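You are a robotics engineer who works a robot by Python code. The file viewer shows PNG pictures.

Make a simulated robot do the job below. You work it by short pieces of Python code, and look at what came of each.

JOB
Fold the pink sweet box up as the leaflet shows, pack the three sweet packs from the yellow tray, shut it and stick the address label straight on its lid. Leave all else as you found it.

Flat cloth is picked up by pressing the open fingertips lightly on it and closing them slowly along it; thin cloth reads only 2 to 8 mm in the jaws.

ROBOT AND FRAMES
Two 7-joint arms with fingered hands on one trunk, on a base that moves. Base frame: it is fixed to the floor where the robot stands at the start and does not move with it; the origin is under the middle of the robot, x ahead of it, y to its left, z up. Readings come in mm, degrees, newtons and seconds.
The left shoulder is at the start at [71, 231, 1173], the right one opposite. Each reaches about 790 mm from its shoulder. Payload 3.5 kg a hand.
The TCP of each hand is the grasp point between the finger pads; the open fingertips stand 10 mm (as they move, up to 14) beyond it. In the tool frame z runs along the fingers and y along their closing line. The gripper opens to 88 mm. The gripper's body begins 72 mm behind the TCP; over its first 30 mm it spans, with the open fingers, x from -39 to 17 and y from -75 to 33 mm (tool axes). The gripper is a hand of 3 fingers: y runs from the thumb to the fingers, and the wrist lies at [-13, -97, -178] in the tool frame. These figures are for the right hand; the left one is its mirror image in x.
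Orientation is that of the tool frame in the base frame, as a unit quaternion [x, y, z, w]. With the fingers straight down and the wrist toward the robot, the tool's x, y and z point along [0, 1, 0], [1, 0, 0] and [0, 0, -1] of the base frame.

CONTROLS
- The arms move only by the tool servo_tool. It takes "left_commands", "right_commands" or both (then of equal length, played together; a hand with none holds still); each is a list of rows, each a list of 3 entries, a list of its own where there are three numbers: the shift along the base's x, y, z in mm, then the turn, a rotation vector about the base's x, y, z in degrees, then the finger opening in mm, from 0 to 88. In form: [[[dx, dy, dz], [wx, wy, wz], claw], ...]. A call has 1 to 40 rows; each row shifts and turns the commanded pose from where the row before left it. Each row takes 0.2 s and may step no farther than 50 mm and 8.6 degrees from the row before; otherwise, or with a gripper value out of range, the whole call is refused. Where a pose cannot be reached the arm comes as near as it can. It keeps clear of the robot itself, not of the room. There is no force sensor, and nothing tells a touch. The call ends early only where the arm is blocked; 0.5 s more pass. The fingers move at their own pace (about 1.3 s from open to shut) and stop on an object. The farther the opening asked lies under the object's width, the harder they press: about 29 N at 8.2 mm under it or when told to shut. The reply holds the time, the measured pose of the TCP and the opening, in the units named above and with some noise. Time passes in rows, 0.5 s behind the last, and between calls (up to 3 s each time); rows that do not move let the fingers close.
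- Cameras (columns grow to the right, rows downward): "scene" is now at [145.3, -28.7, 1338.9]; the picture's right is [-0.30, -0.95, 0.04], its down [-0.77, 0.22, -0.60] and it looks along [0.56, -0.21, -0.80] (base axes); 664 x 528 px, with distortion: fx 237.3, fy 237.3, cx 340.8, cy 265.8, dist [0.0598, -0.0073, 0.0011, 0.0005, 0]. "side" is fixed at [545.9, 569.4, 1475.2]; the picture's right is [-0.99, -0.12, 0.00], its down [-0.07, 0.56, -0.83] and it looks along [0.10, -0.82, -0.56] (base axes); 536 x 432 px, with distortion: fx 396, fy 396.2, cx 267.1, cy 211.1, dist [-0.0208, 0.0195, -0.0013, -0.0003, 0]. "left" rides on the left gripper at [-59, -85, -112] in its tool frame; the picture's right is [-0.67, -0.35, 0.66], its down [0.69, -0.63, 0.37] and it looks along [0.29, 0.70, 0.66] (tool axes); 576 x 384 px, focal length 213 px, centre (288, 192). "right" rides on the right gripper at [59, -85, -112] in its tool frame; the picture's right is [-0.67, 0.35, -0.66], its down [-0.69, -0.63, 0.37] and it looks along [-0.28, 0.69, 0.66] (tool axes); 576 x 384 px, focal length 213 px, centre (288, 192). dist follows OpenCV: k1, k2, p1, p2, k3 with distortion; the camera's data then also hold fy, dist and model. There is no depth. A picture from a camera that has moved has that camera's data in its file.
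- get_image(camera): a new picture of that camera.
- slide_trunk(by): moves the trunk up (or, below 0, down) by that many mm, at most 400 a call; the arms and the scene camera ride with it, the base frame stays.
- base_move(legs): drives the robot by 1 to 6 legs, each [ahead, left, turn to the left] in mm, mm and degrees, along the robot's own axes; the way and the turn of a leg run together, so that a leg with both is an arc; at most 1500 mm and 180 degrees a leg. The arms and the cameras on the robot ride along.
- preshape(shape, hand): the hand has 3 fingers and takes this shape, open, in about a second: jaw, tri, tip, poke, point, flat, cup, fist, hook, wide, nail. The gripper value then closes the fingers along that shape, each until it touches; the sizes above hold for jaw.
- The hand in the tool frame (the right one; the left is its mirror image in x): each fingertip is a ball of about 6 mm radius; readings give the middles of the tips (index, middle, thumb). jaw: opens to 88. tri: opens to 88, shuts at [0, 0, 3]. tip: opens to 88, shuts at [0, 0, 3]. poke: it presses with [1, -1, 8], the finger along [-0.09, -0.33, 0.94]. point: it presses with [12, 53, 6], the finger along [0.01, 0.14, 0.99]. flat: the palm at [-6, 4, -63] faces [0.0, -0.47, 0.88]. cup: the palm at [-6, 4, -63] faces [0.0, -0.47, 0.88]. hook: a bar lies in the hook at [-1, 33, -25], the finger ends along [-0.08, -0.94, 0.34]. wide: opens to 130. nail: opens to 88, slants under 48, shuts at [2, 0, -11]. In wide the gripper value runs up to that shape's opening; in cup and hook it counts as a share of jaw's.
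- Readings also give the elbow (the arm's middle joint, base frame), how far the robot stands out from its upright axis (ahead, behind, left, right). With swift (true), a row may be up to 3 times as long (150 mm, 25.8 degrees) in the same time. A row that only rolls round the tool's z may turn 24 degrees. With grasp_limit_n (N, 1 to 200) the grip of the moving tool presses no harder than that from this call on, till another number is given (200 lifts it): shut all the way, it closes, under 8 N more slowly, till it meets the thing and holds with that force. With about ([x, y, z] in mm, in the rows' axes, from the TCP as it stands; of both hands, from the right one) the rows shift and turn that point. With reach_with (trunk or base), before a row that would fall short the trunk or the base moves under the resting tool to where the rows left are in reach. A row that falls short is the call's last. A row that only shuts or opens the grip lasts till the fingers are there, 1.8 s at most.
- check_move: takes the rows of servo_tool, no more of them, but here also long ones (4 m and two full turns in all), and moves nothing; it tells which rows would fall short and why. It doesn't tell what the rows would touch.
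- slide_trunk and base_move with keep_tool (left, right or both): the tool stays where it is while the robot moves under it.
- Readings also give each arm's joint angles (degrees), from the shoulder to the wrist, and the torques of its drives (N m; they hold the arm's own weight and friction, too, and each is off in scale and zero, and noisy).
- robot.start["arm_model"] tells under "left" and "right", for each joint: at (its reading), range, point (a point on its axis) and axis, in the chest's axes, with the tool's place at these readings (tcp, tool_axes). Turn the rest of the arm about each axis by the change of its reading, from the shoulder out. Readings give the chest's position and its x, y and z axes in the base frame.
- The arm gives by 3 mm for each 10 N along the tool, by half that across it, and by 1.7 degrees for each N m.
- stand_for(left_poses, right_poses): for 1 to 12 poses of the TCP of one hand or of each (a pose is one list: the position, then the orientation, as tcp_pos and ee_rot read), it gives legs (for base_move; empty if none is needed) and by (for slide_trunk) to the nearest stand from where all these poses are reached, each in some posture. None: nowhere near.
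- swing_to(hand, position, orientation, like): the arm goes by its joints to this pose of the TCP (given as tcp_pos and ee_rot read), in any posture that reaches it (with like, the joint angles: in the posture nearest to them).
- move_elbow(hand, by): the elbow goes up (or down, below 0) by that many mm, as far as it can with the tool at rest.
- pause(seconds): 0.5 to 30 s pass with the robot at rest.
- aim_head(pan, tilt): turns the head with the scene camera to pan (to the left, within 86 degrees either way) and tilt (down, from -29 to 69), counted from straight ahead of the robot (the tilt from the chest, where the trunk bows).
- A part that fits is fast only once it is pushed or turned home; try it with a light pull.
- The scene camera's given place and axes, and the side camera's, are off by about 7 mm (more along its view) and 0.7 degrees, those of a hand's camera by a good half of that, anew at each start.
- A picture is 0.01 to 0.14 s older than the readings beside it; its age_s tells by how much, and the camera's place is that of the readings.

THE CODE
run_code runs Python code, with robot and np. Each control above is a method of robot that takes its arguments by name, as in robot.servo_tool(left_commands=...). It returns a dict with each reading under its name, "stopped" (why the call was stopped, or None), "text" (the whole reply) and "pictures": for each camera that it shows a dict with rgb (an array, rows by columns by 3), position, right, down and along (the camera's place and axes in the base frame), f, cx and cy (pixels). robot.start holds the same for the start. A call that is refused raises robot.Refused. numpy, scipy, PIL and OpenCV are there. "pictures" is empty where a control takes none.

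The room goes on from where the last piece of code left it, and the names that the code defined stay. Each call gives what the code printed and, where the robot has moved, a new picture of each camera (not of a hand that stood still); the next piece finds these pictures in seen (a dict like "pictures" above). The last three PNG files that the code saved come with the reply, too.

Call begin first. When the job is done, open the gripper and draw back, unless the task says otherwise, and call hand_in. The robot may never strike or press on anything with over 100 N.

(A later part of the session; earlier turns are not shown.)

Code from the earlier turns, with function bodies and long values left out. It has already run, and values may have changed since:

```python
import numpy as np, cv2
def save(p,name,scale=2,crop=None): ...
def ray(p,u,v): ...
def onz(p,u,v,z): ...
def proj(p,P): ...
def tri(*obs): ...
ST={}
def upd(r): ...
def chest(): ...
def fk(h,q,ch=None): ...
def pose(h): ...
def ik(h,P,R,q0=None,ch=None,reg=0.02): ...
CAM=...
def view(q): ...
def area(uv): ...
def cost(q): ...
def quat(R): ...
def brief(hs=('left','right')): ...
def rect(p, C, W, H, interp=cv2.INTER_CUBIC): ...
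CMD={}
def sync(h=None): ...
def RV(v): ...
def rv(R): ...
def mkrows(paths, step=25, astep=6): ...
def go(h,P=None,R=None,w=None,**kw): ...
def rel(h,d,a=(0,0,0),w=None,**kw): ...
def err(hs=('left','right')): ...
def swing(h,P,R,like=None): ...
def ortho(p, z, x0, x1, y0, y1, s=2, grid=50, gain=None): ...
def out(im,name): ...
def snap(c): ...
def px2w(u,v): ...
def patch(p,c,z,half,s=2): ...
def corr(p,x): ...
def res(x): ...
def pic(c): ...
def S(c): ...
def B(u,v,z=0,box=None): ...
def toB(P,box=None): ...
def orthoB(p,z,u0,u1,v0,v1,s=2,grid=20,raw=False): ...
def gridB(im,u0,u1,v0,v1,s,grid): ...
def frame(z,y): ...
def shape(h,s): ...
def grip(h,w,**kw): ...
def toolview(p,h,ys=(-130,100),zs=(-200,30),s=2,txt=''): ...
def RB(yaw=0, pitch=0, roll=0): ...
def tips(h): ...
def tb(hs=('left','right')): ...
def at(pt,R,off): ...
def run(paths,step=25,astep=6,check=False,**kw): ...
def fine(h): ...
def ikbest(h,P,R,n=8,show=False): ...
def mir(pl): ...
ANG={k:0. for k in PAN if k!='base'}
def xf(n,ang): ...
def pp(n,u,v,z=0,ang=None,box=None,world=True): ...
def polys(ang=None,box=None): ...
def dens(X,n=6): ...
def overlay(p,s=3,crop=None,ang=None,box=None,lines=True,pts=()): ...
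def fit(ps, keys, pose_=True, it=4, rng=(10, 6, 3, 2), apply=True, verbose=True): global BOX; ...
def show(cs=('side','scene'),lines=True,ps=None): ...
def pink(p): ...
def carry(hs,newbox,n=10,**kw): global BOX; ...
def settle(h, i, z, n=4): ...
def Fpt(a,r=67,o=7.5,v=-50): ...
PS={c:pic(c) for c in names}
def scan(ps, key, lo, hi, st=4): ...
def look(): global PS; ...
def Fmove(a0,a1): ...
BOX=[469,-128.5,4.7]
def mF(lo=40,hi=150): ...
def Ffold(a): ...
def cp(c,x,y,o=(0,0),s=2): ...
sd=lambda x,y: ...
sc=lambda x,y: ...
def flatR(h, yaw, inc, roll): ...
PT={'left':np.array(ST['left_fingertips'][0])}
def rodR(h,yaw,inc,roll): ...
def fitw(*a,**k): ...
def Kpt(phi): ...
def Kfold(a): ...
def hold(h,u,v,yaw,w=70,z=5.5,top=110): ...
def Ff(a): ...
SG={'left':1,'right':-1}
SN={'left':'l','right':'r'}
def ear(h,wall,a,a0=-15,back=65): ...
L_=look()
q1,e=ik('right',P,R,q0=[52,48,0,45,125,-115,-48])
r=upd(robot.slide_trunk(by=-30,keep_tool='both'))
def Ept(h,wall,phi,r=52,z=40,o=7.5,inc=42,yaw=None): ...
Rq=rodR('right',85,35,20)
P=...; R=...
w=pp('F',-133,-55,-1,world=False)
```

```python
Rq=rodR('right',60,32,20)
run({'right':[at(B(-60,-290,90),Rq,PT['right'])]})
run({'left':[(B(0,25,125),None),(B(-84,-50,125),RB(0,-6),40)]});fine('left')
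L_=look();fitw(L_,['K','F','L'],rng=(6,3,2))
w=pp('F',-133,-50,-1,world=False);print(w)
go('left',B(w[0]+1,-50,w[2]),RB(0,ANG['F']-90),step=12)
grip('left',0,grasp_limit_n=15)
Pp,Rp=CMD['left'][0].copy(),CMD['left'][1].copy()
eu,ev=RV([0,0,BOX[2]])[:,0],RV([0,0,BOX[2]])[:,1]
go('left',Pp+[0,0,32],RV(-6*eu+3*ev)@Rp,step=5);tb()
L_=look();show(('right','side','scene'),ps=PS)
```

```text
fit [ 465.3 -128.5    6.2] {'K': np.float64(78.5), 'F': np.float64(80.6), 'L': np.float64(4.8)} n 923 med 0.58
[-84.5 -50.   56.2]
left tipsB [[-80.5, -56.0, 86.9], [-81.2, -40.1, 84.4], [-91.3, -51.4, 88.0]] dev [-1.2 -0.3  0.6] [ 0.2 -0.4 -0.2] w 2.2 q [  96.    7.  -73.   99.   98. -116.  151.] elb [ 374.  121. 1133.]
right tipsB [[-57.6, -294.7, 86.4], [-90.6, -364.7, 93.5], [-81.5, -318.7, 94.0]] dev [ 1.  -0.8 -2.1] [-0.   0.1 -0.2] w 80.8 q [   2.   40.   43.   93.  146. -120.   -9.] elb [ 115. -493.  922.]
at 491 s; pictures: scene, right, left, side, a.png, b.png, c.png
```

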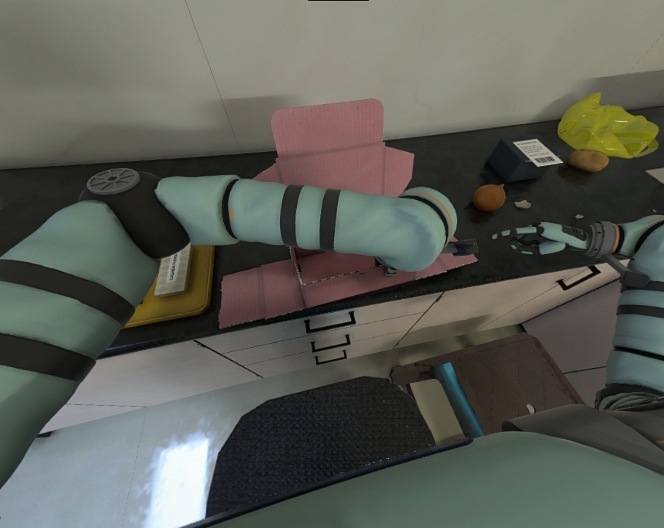

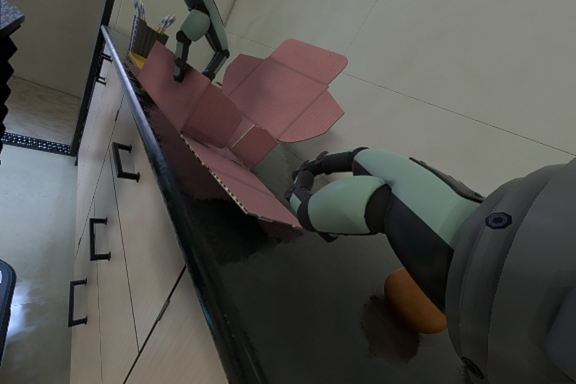

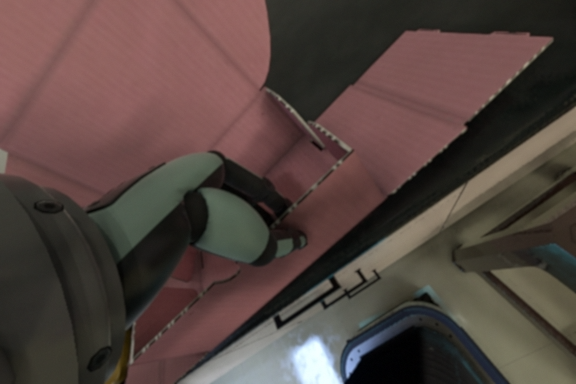

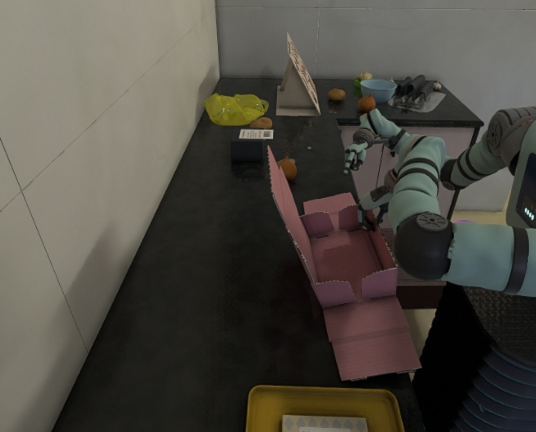

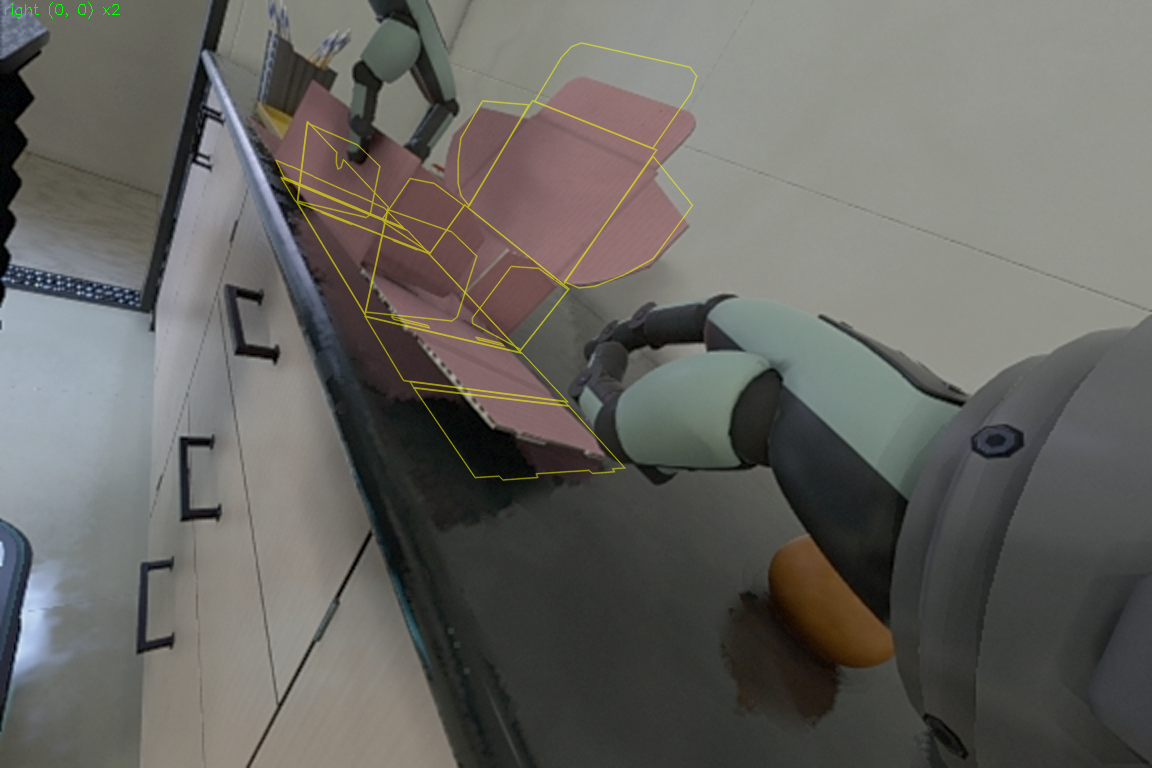

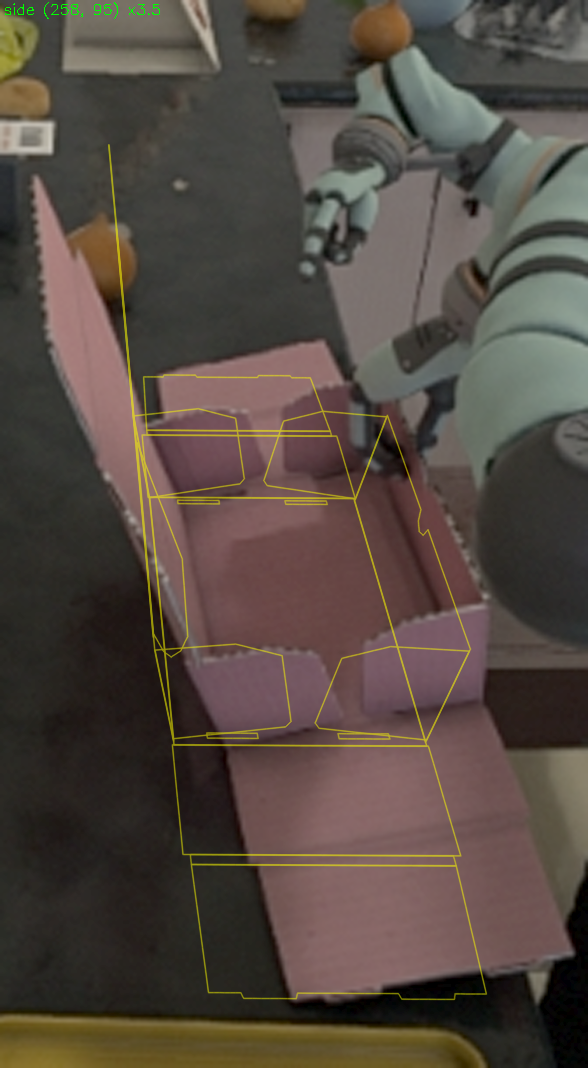

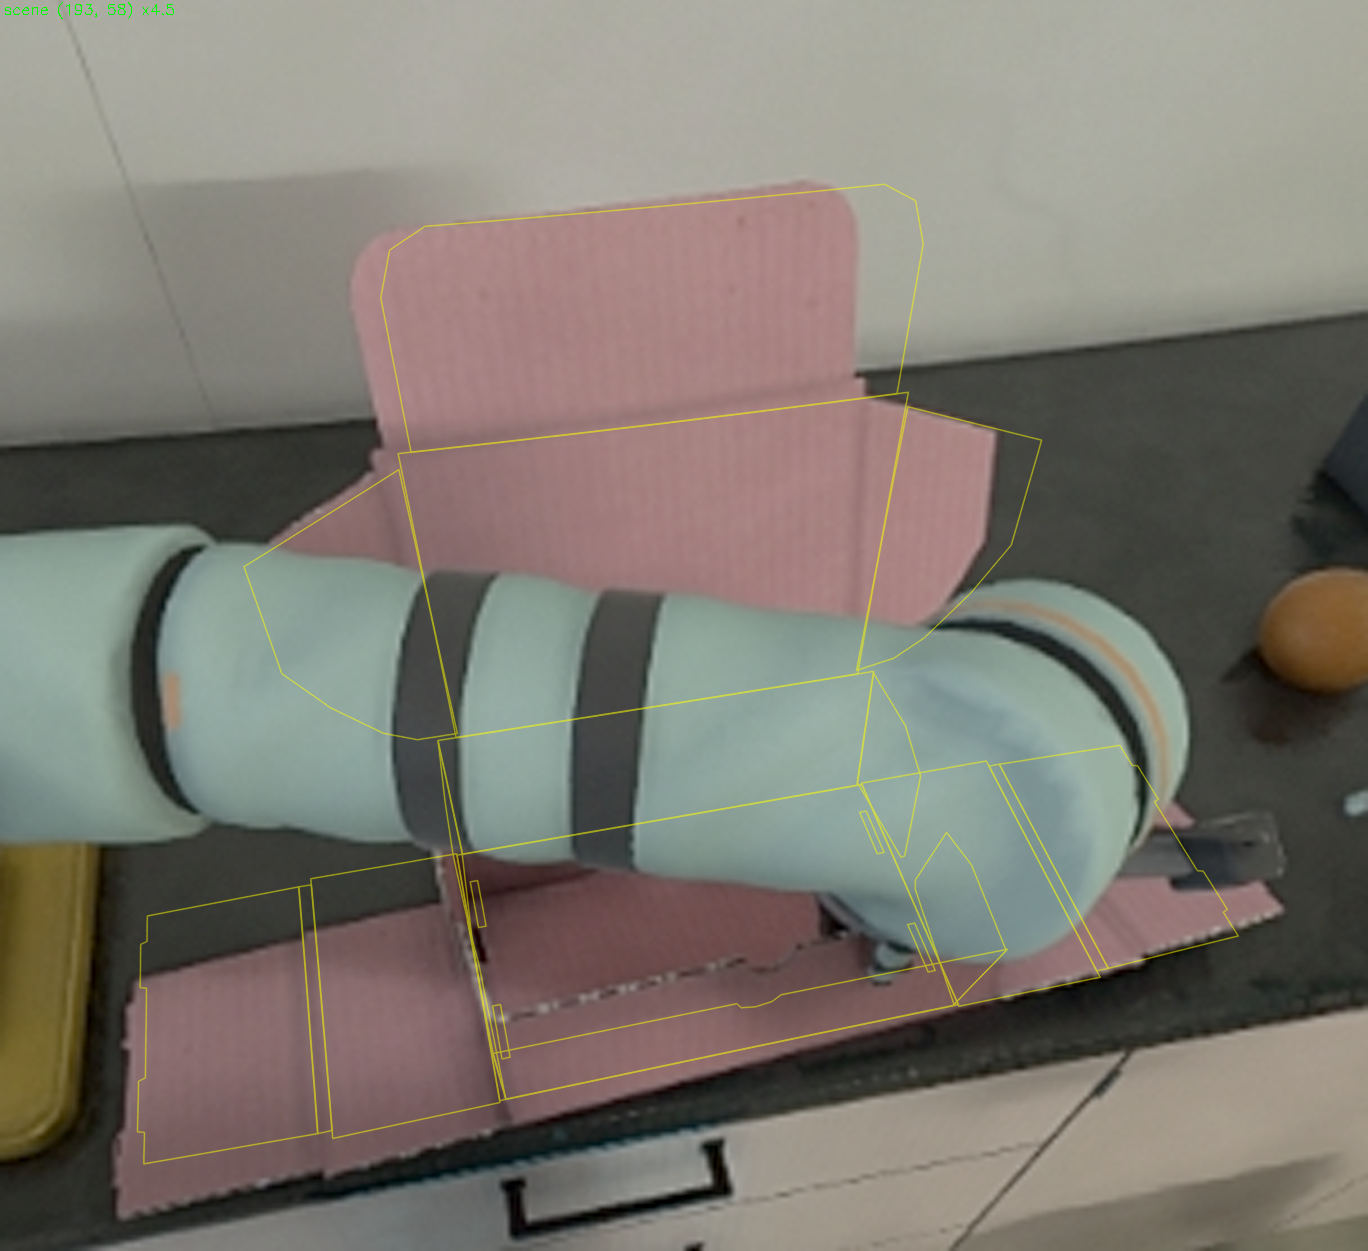

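```python
X,e=tri(cp('right',493,429),(PS['left'],553,38),cp('scene',1283,910,(193,68),4.5));print(toB(X),e)
X2,e=tri(cp('right',608,458),(PS['left'],405,31));print(toB(X2),e)
X3,e=tri(cp('right',362,268),(PS['left'],389,195));print(toB(X3),e)
```

```text
[ -82.3 -279.8   28.9] [6.0, 8.5, 14.3]
[  54.9 -271.3    3.4] [2.1, 2.1]
[ -90.8 -122.5   33.6] [0.4, 0.4]
at 491 s; pictures: none, as the robot has not moved
```

```python
go('left',Pp+[0,0,42]+22*eu,RV(-6*eu+14*ev)@Rp,step=5)
run({'right':[at(B(-80,-315,40),Rq,PT['right']),at(B(-75,-305,16),Rq,PT['right'])]});fine('right')
go('right',*at(B(-38,-243,15),Rq,PT['right']),step=8)
out(overlay(pic('right'),2,lines=False),'a.png')
go('left',Pp+[0,0,2]+6*eu,Rp,step=5);tb()
L_=look();out(overlay(PS['right'],2),'b.png');out(overlay(PS['side'],3.5),'c.png')
```

```text
left tipsB [[-73.5, -55.3, 55.5], [-73.8, -39.9, 53.5], [-84.2, -50.3, 56.8]] dev [-0.1  0.7 -0.2] [ 0.   0.  -0.2] w 1.9 q [  96.    3.  -78.   93.   98. -118.  150.] elb [ 367.  104. 1124.]
right tipsB [[-39.1, -242.0, 11.4], [-72.5, -312.6, 17.8], [-63.4, -266.6, 18.3]] dev [-1.4  2.  -2.8] [-0.   0.1 -0.3] w 0.1 q [   5.   27.   39.   94.  132. -118.  -16.] elb [ 119. -436.  881.]
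at 500 s; pictures: scene, right, left, side, a.png, b.png, c.png
```

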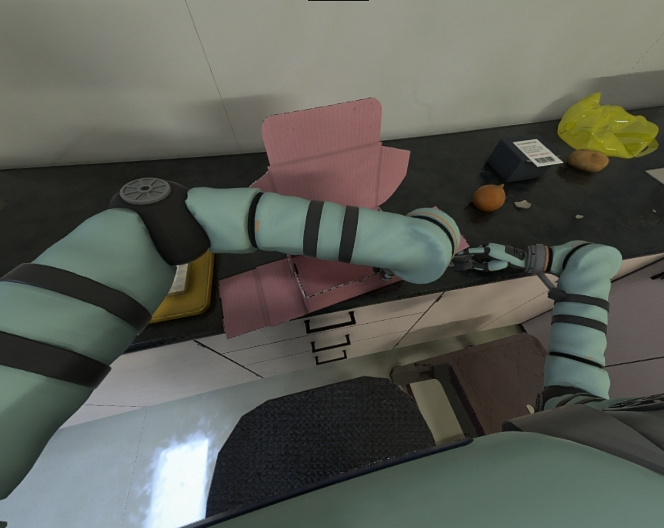

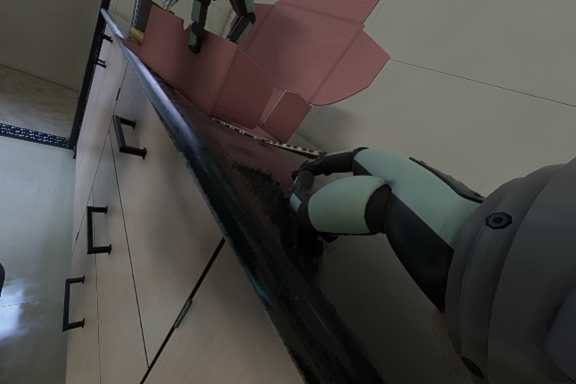

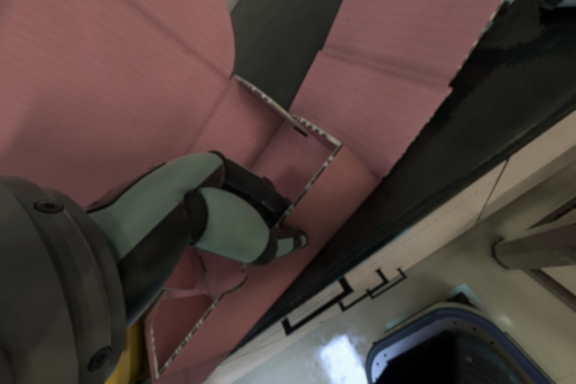

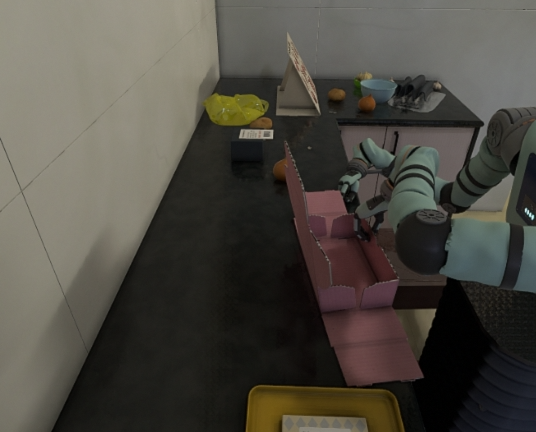

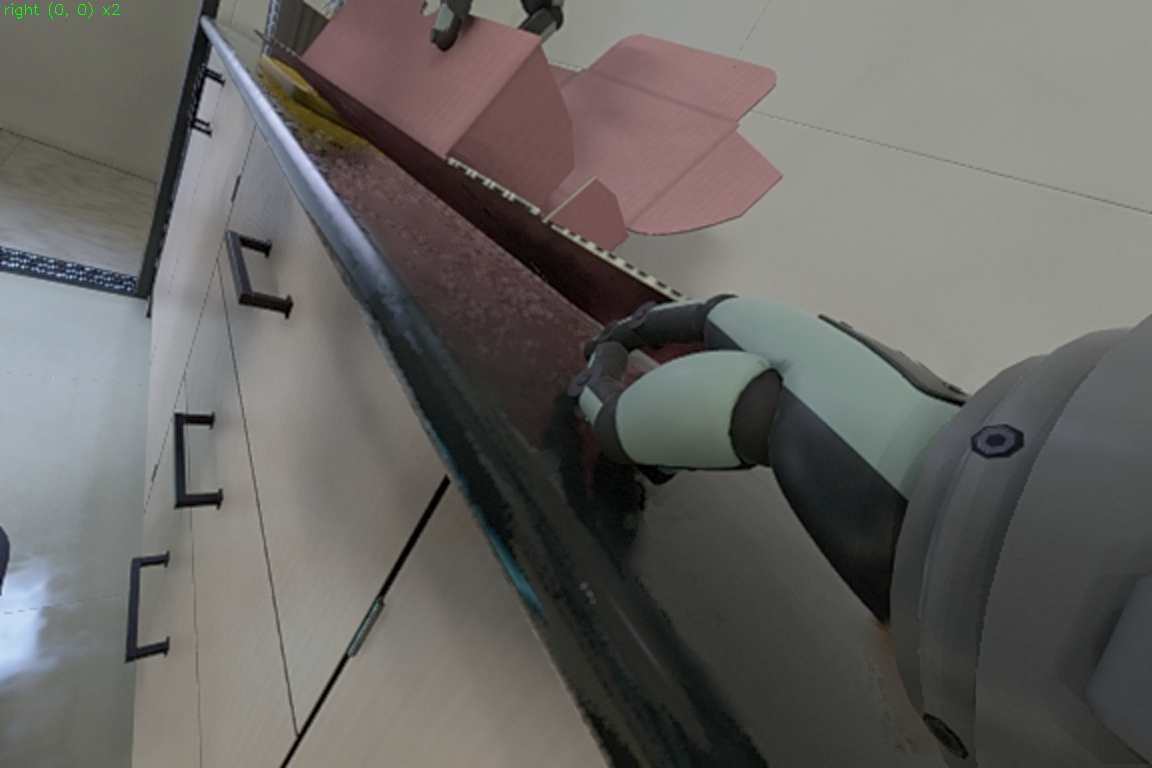

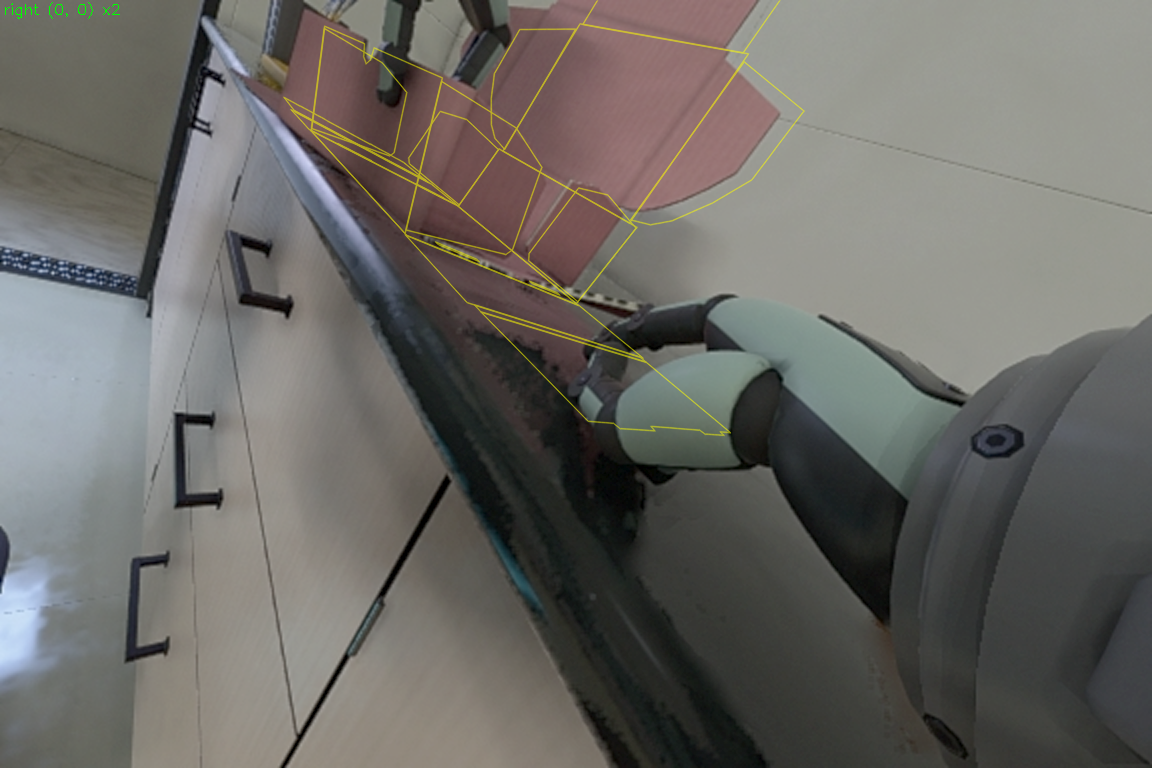

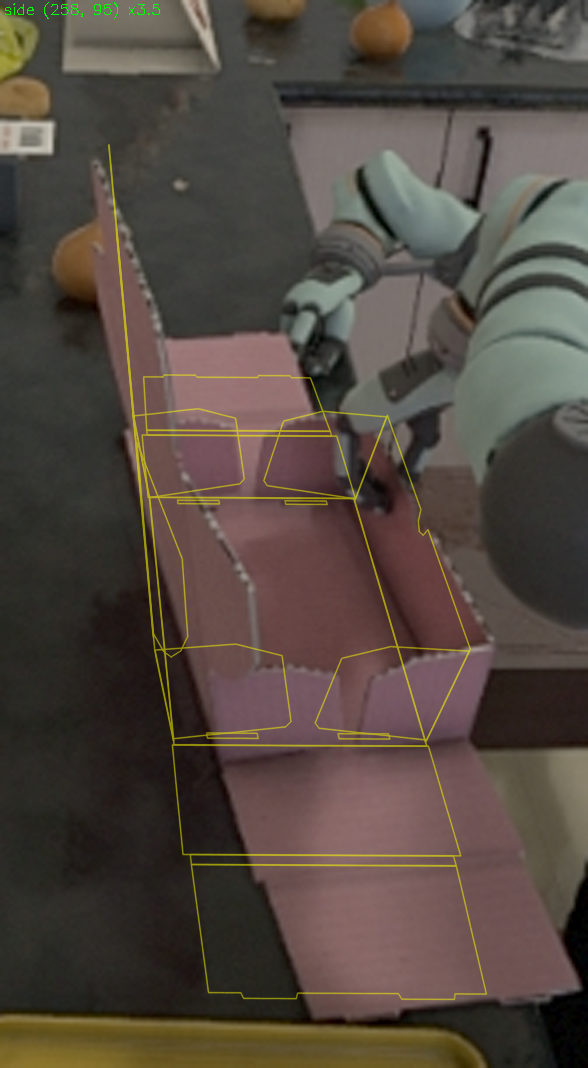

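```python
BOX=[458,-118,16];ANG['Sr']=9;ANG['F']=84
fitw(L_,['K','F','L','Sr','Ir'],rng=(20,12,6,3,2));show(('right','side','left'),ps=PS);tb()
```

```text
fit [ 454.  -120.    14.1] {'K': np.float64(75.8), 'F': np.float64(87.9), 'L': np.float64(6.0), 'Sr': np.float64(14.0), 'Ir': np.float64(10.8)} n 819 med 0.67
left tipsB [[-71.4, -55.7, 55.5], [-69.6, -40.4, 53.5], [-81.4, -49.2, 56.8]] dev [-0.   0.7 -0.2] [ 0.   0.  -0.2] w 1.9 q [  96.    3.  -78.   93.   98. -118.  150.] elb [ 367.  104. 1124.]
right tipsB [[-63.1, -245.2, 11.4], [-105.8, -310.7, 17.8], [-90.4, -266.3, 18.3]] dev [-1.1  2.2 -2.8] [-0.   0.1 -0.3] w 0.1 q [   5.   27.   39.   94.  132. -118.  -16.] elb [ 119. -436.  881.]
at 500 s; pictures: a.png, b.png, c.png
```

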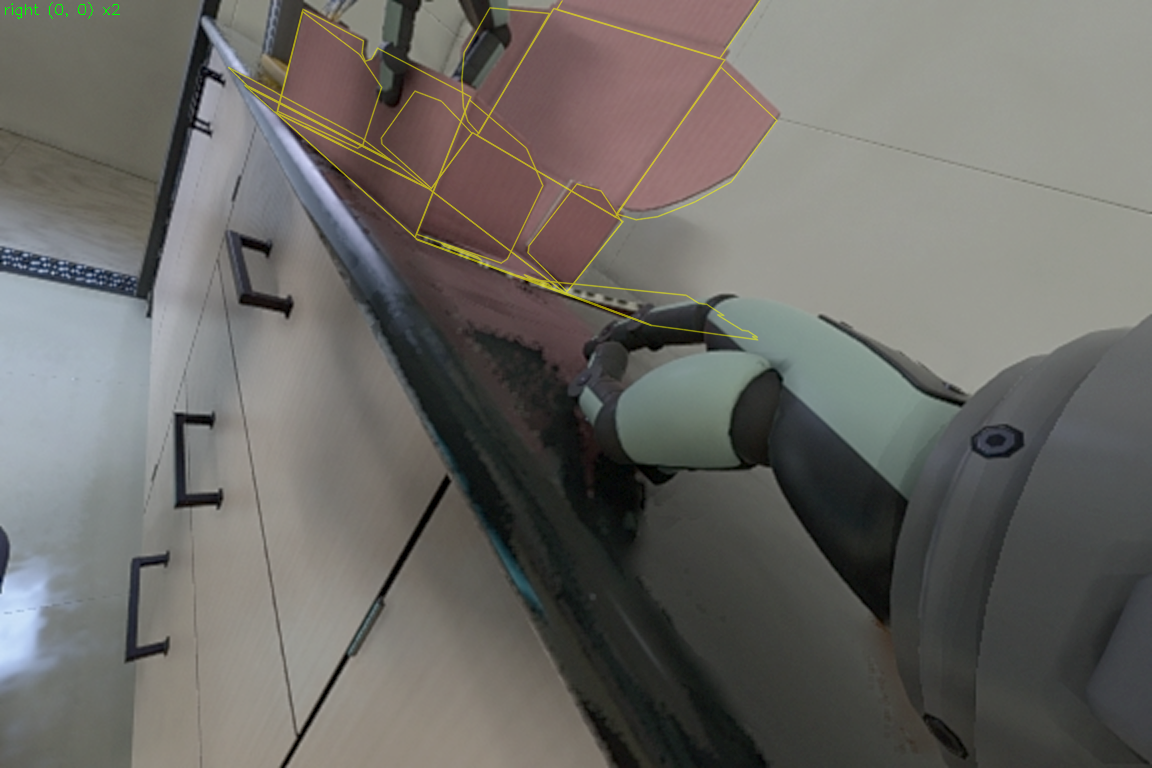

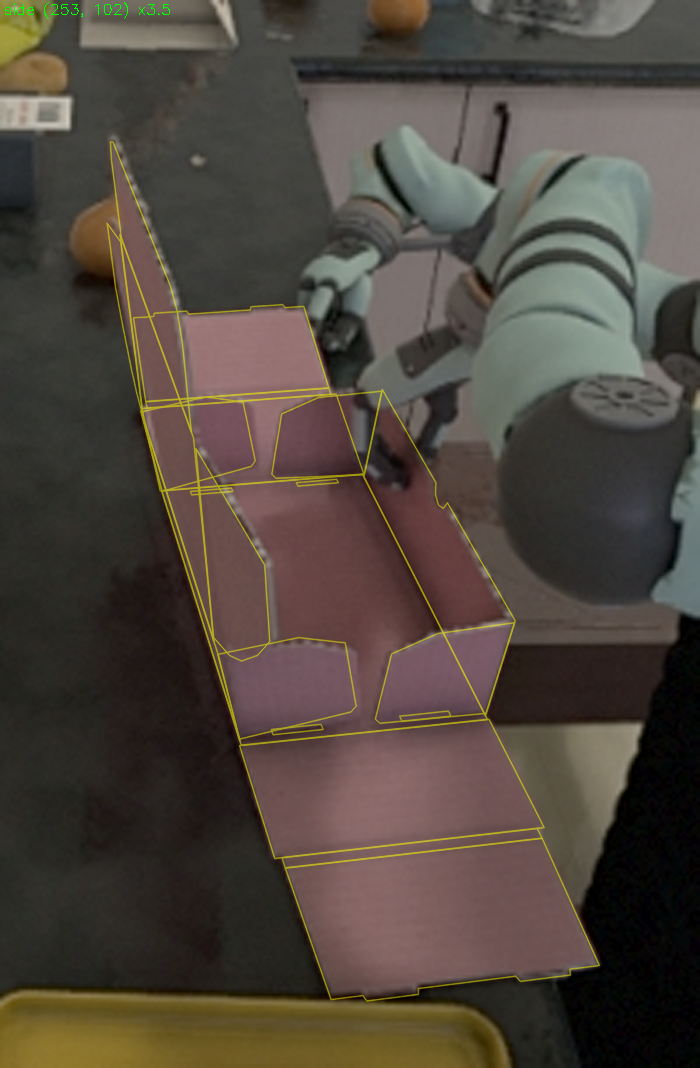

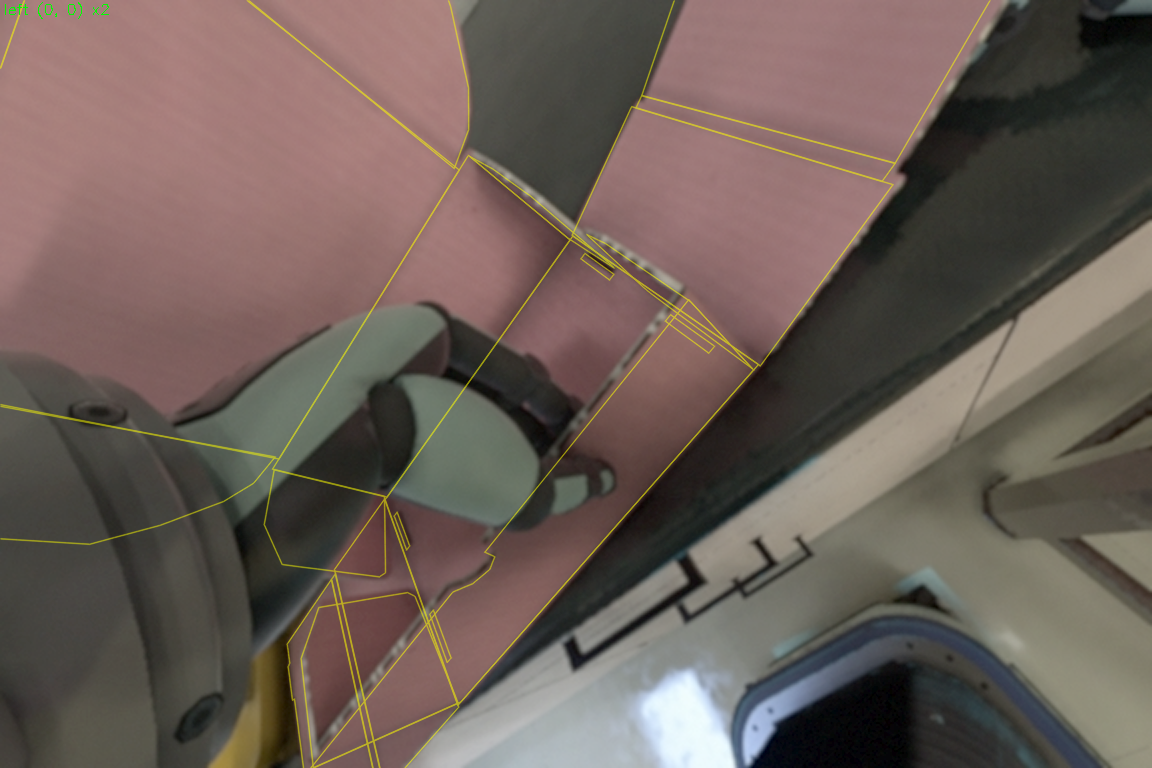

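```python
Rq=rodR('right',58,26,20)
go('right',*at(B(-30,-240,26),Rq,PT['right']),step=6)
grip('left',40)
run({'left':[(CMD['left'][0]+[0,0,65],None),(B(-20,20,125),RB(-55))]});grip('left',60)
L_=look();fitw(L_,['K','F','L','Sr','Ir'],rng=(12,6,3,2))
hold('left',0,45,-72,w=60,top=115);tb()
L_=look();fitw(L_,['K','F','L','Sr','Ir'],rng=(12,6,3,2));show(('right','side','scene'),ps=PS)
```

```text
fit [ 457.  -113.    24.7] {'K': np.float64(65.6), 'F': np.float64(82.3), 'L': np.float64(23.5), 'Sr': np.float64(0.5), 'Ir': np.float64(3.4)} n 727 med 0.59
left tipsB [[7.1, 9.3, 8.0], [20.5, 12.6, 7.8], [-11.3, 79.5, 8.7]] dev [ 0.4 -0.6  5.2] [-0.1 -0.3  0.2] w 57.3 q [ 59.  27. -60. 113.  64. -87.  60.] elb [315. 282. 985.]
right tipsB [[-80.1, -235.0, 23.7], [-127.8, -297.1, 21.5], [-109.4, -254.3, 26.8]] dev [-0.6  1.4 -1.7] [ 0.2 -0.1 -0.1] w 80.6 q [  12.   30.   36.   82.  139. -122.  -19.] elb [ 166. -442.  887.]
fit [ 456.6 -113.3   24.7] {'K': np.float64(65.1), 'F': np.float64(81.9), 'L': np.float64(24.1), 'Sr': np.float64(0.7), 'Ir': np.float64(2.1)} n 646 med 0.49
at 510 s; pictures: scene, right, left, side, a.png, b.png, c.png
```

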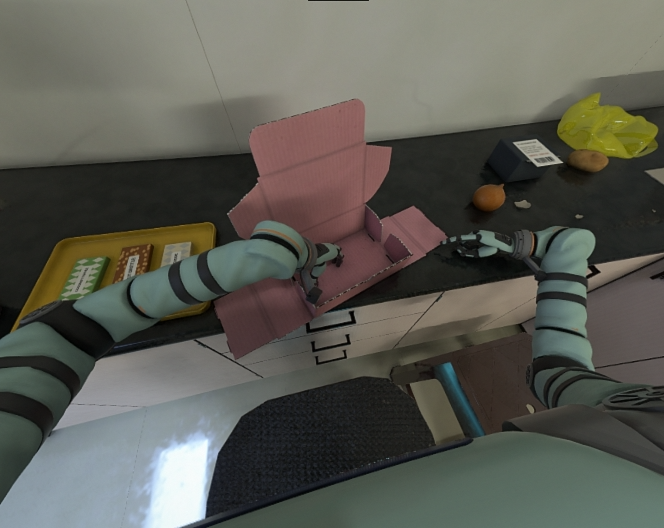

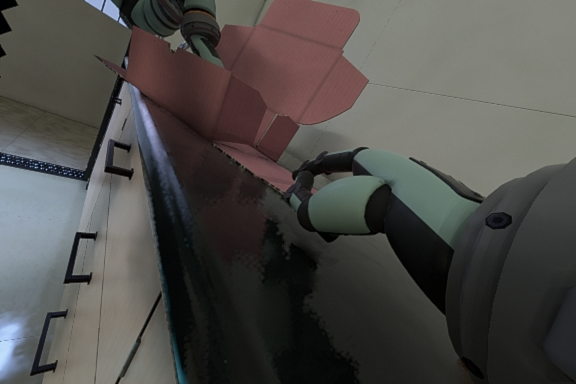

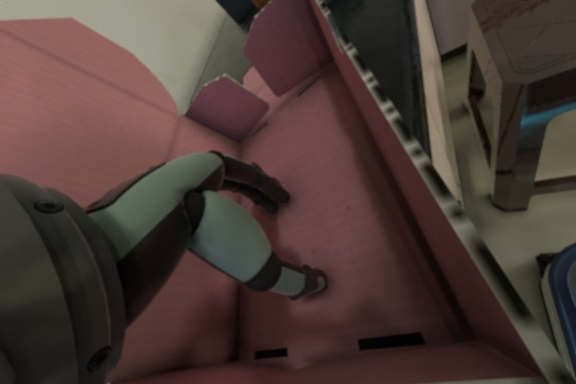

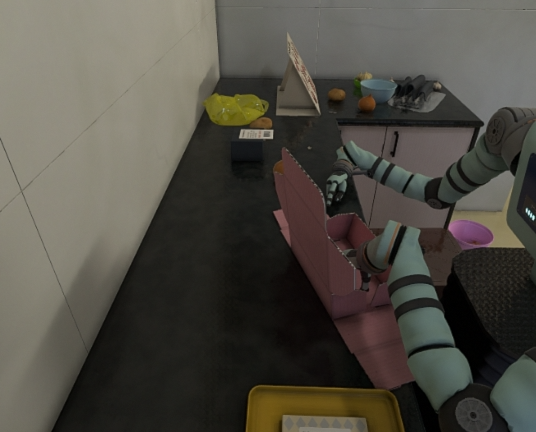

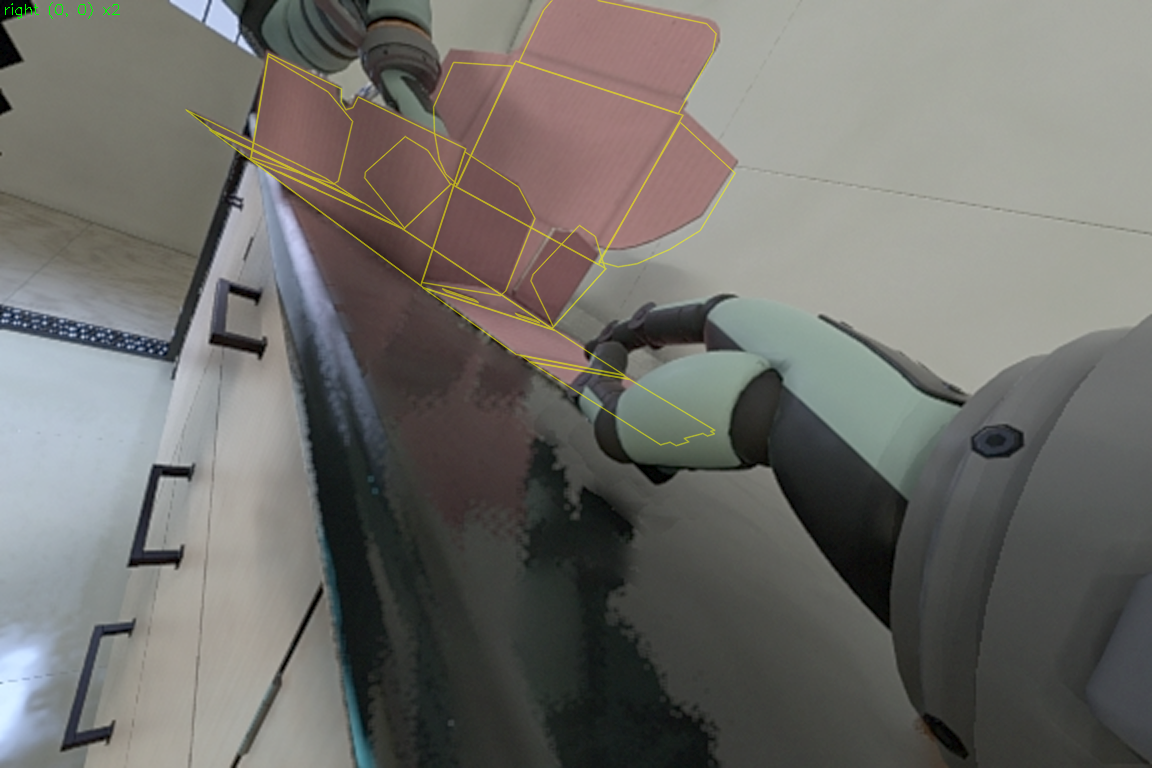

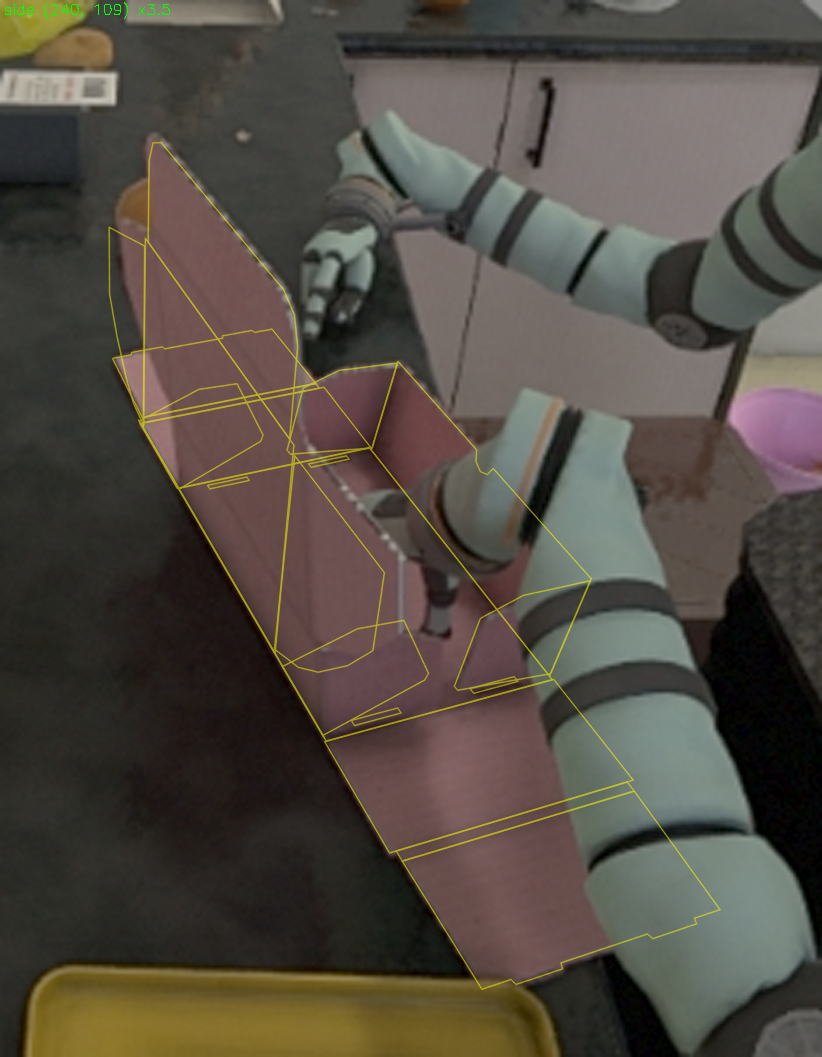

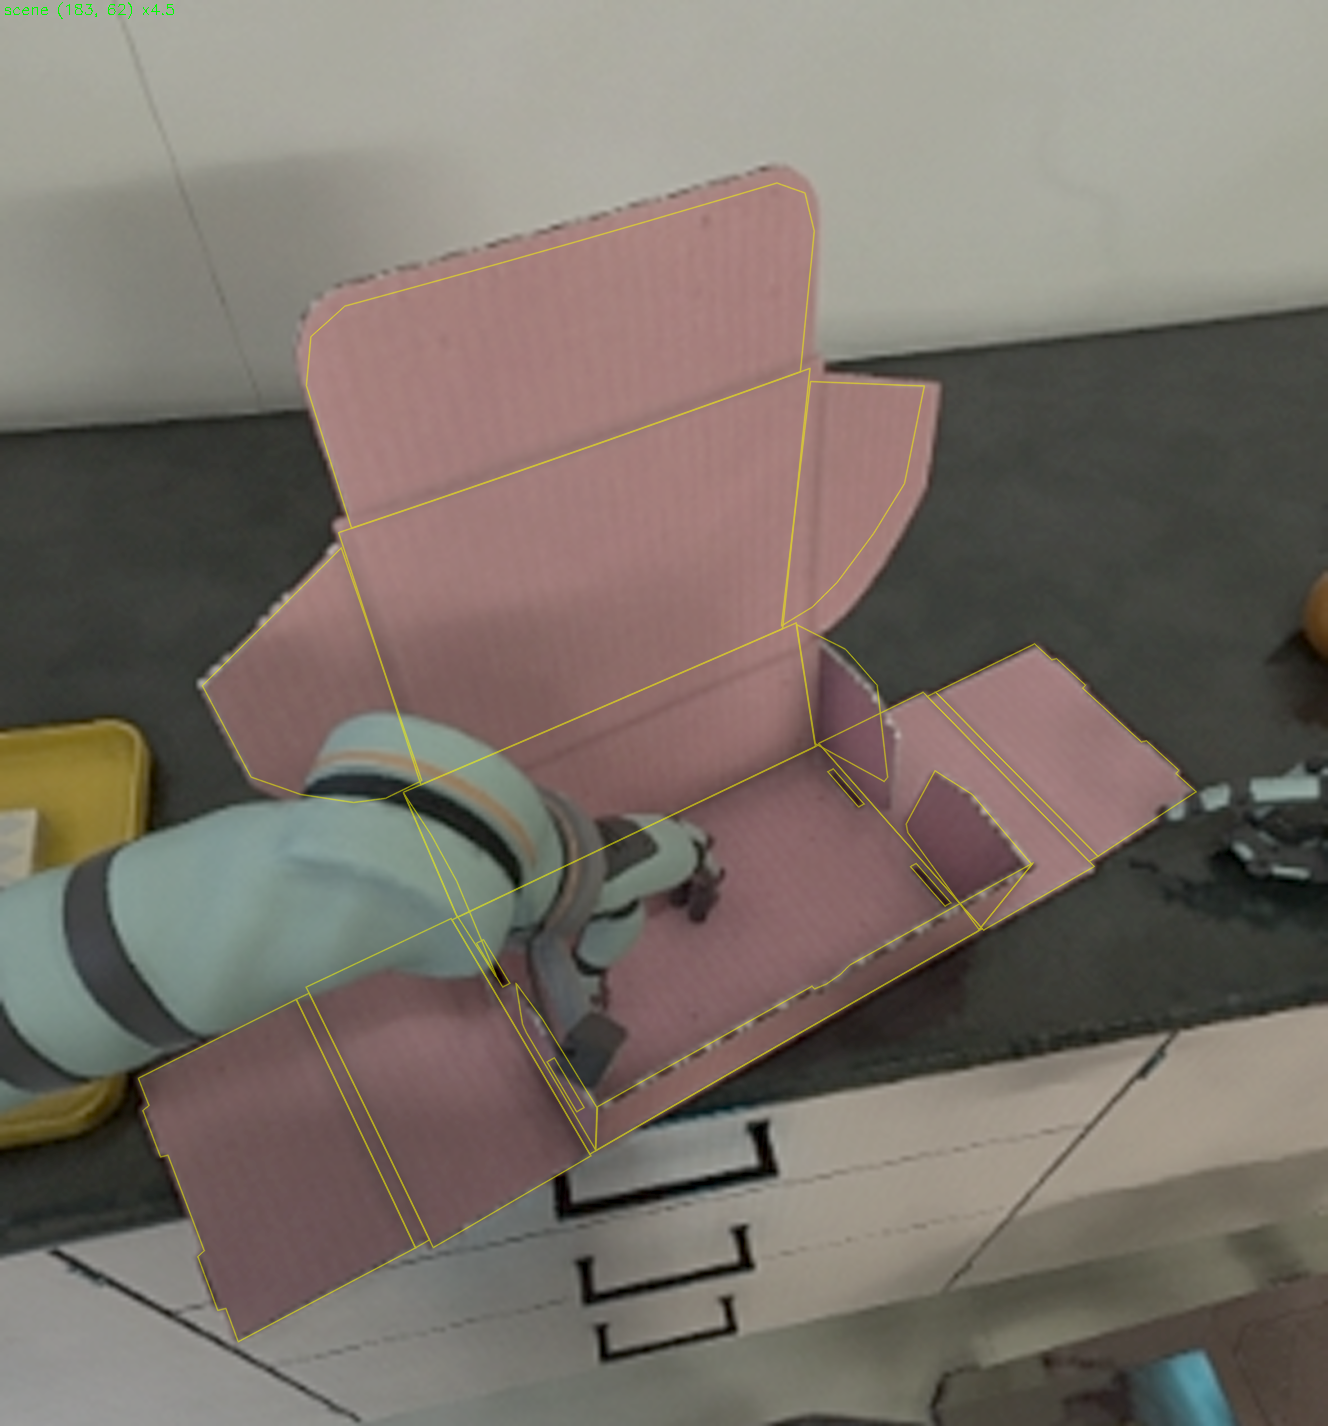

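```python
ANG.update(K=81,L=1,Sr=0,Ir=0,F=82)
run({'right':[(CMD['right'][0]+[-10,-30,60],None),(B(-90,-220,150),RB(50))],'left':[(CMD['left'][0]+[0,0,110],None),(B(-20,200,160),RB(-80))]})
r=upd(robot.base_move(legs=[[-90,0,0]],keep_tool='both'));sync();print(ST['robot x, y, heading'])
shape('right','jaw');grip('right',60);shape('left','point')
L_=look();fitw(L_,['K','F','Wl'],rng=(8,4,2))
Rl=rodR('left',-82,12,20)
P,R=at(B(-48,238,-25),Rl,PT['left']);q=ikbest('left',P,R,show=True);print('tip',B(-48,238,-25),'cam',P+R@CAM['left'][0],'wrist',P+R@[13,-97,-178],'flange',P+R@[13,-55,-120])
q=ikbest('right',B(0,-45,5),RB(65),show=True);tb()
show(('left','right','scene'),ps=PS)
```

```text
[-61.2, -54.0, 5.2]
fit [ 454.8 -112.7   24.4] {'K': np.float64(81.3), 'F': np.float64(82.4), 'Wl': np.float64(15.8)} n 947 med 0.53
5.7 [ 26.  65. -71. 106.  33.  39.  10.] 0.1 [  45.  448. 1002.]
6.4 [ 23.  64. -66. 106.  29.  37.  14.] 0.1 [ 35. 446. 995.]
8.0 [ 17.  62. -58. 106.  19.  34.  24.] 0.1 [ 16. 442. 981.]
tip [312.8  84.2 827. ] cam [162.6 189.8 809.9] wrist [190.7 283.8 816.7] flange [232.3 225.6 812.4]
2.9 [ 56.  47. -44.  85. 115. -81. -26.] 0.0 [ 264. -434. 1025.]
3.9 [ 54.  45. -40.  85. 113. -85. -24.] 0.0 [ 260. -428. 1014.]
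6.2 [ 51.  40. -32.  85. 110. -92. -22.] 0.0 [ 254. -416.  993.]
left tipsB [[-16.1, 136.1, 161.8], [-8.2, 202.8, 204.6], [-23.9, 164.5, 182.5]] dev [ 1.  -0.3 -0.1] [-0.1 -0.1  0.1] w 0.0 q [ 64.  53. -36. 123. 104. -93.  43.] elb [ 202.  384. 1080.]
right tipsB [[-64.1, -189.6, 142.9], [-52.9, -198.3, 144.6], [-105.8, -248.6, 143.4]] dev [-0.6  0.7 -0.3] [-0.1  0.   0. ] w 59.9 q [  44.   53.    3.   89.  133. -128.    1.] elb [ 217. -492. 1028.]
at 520 s; pictures: scene, right, left, side, a.png, b.png, c.png
```

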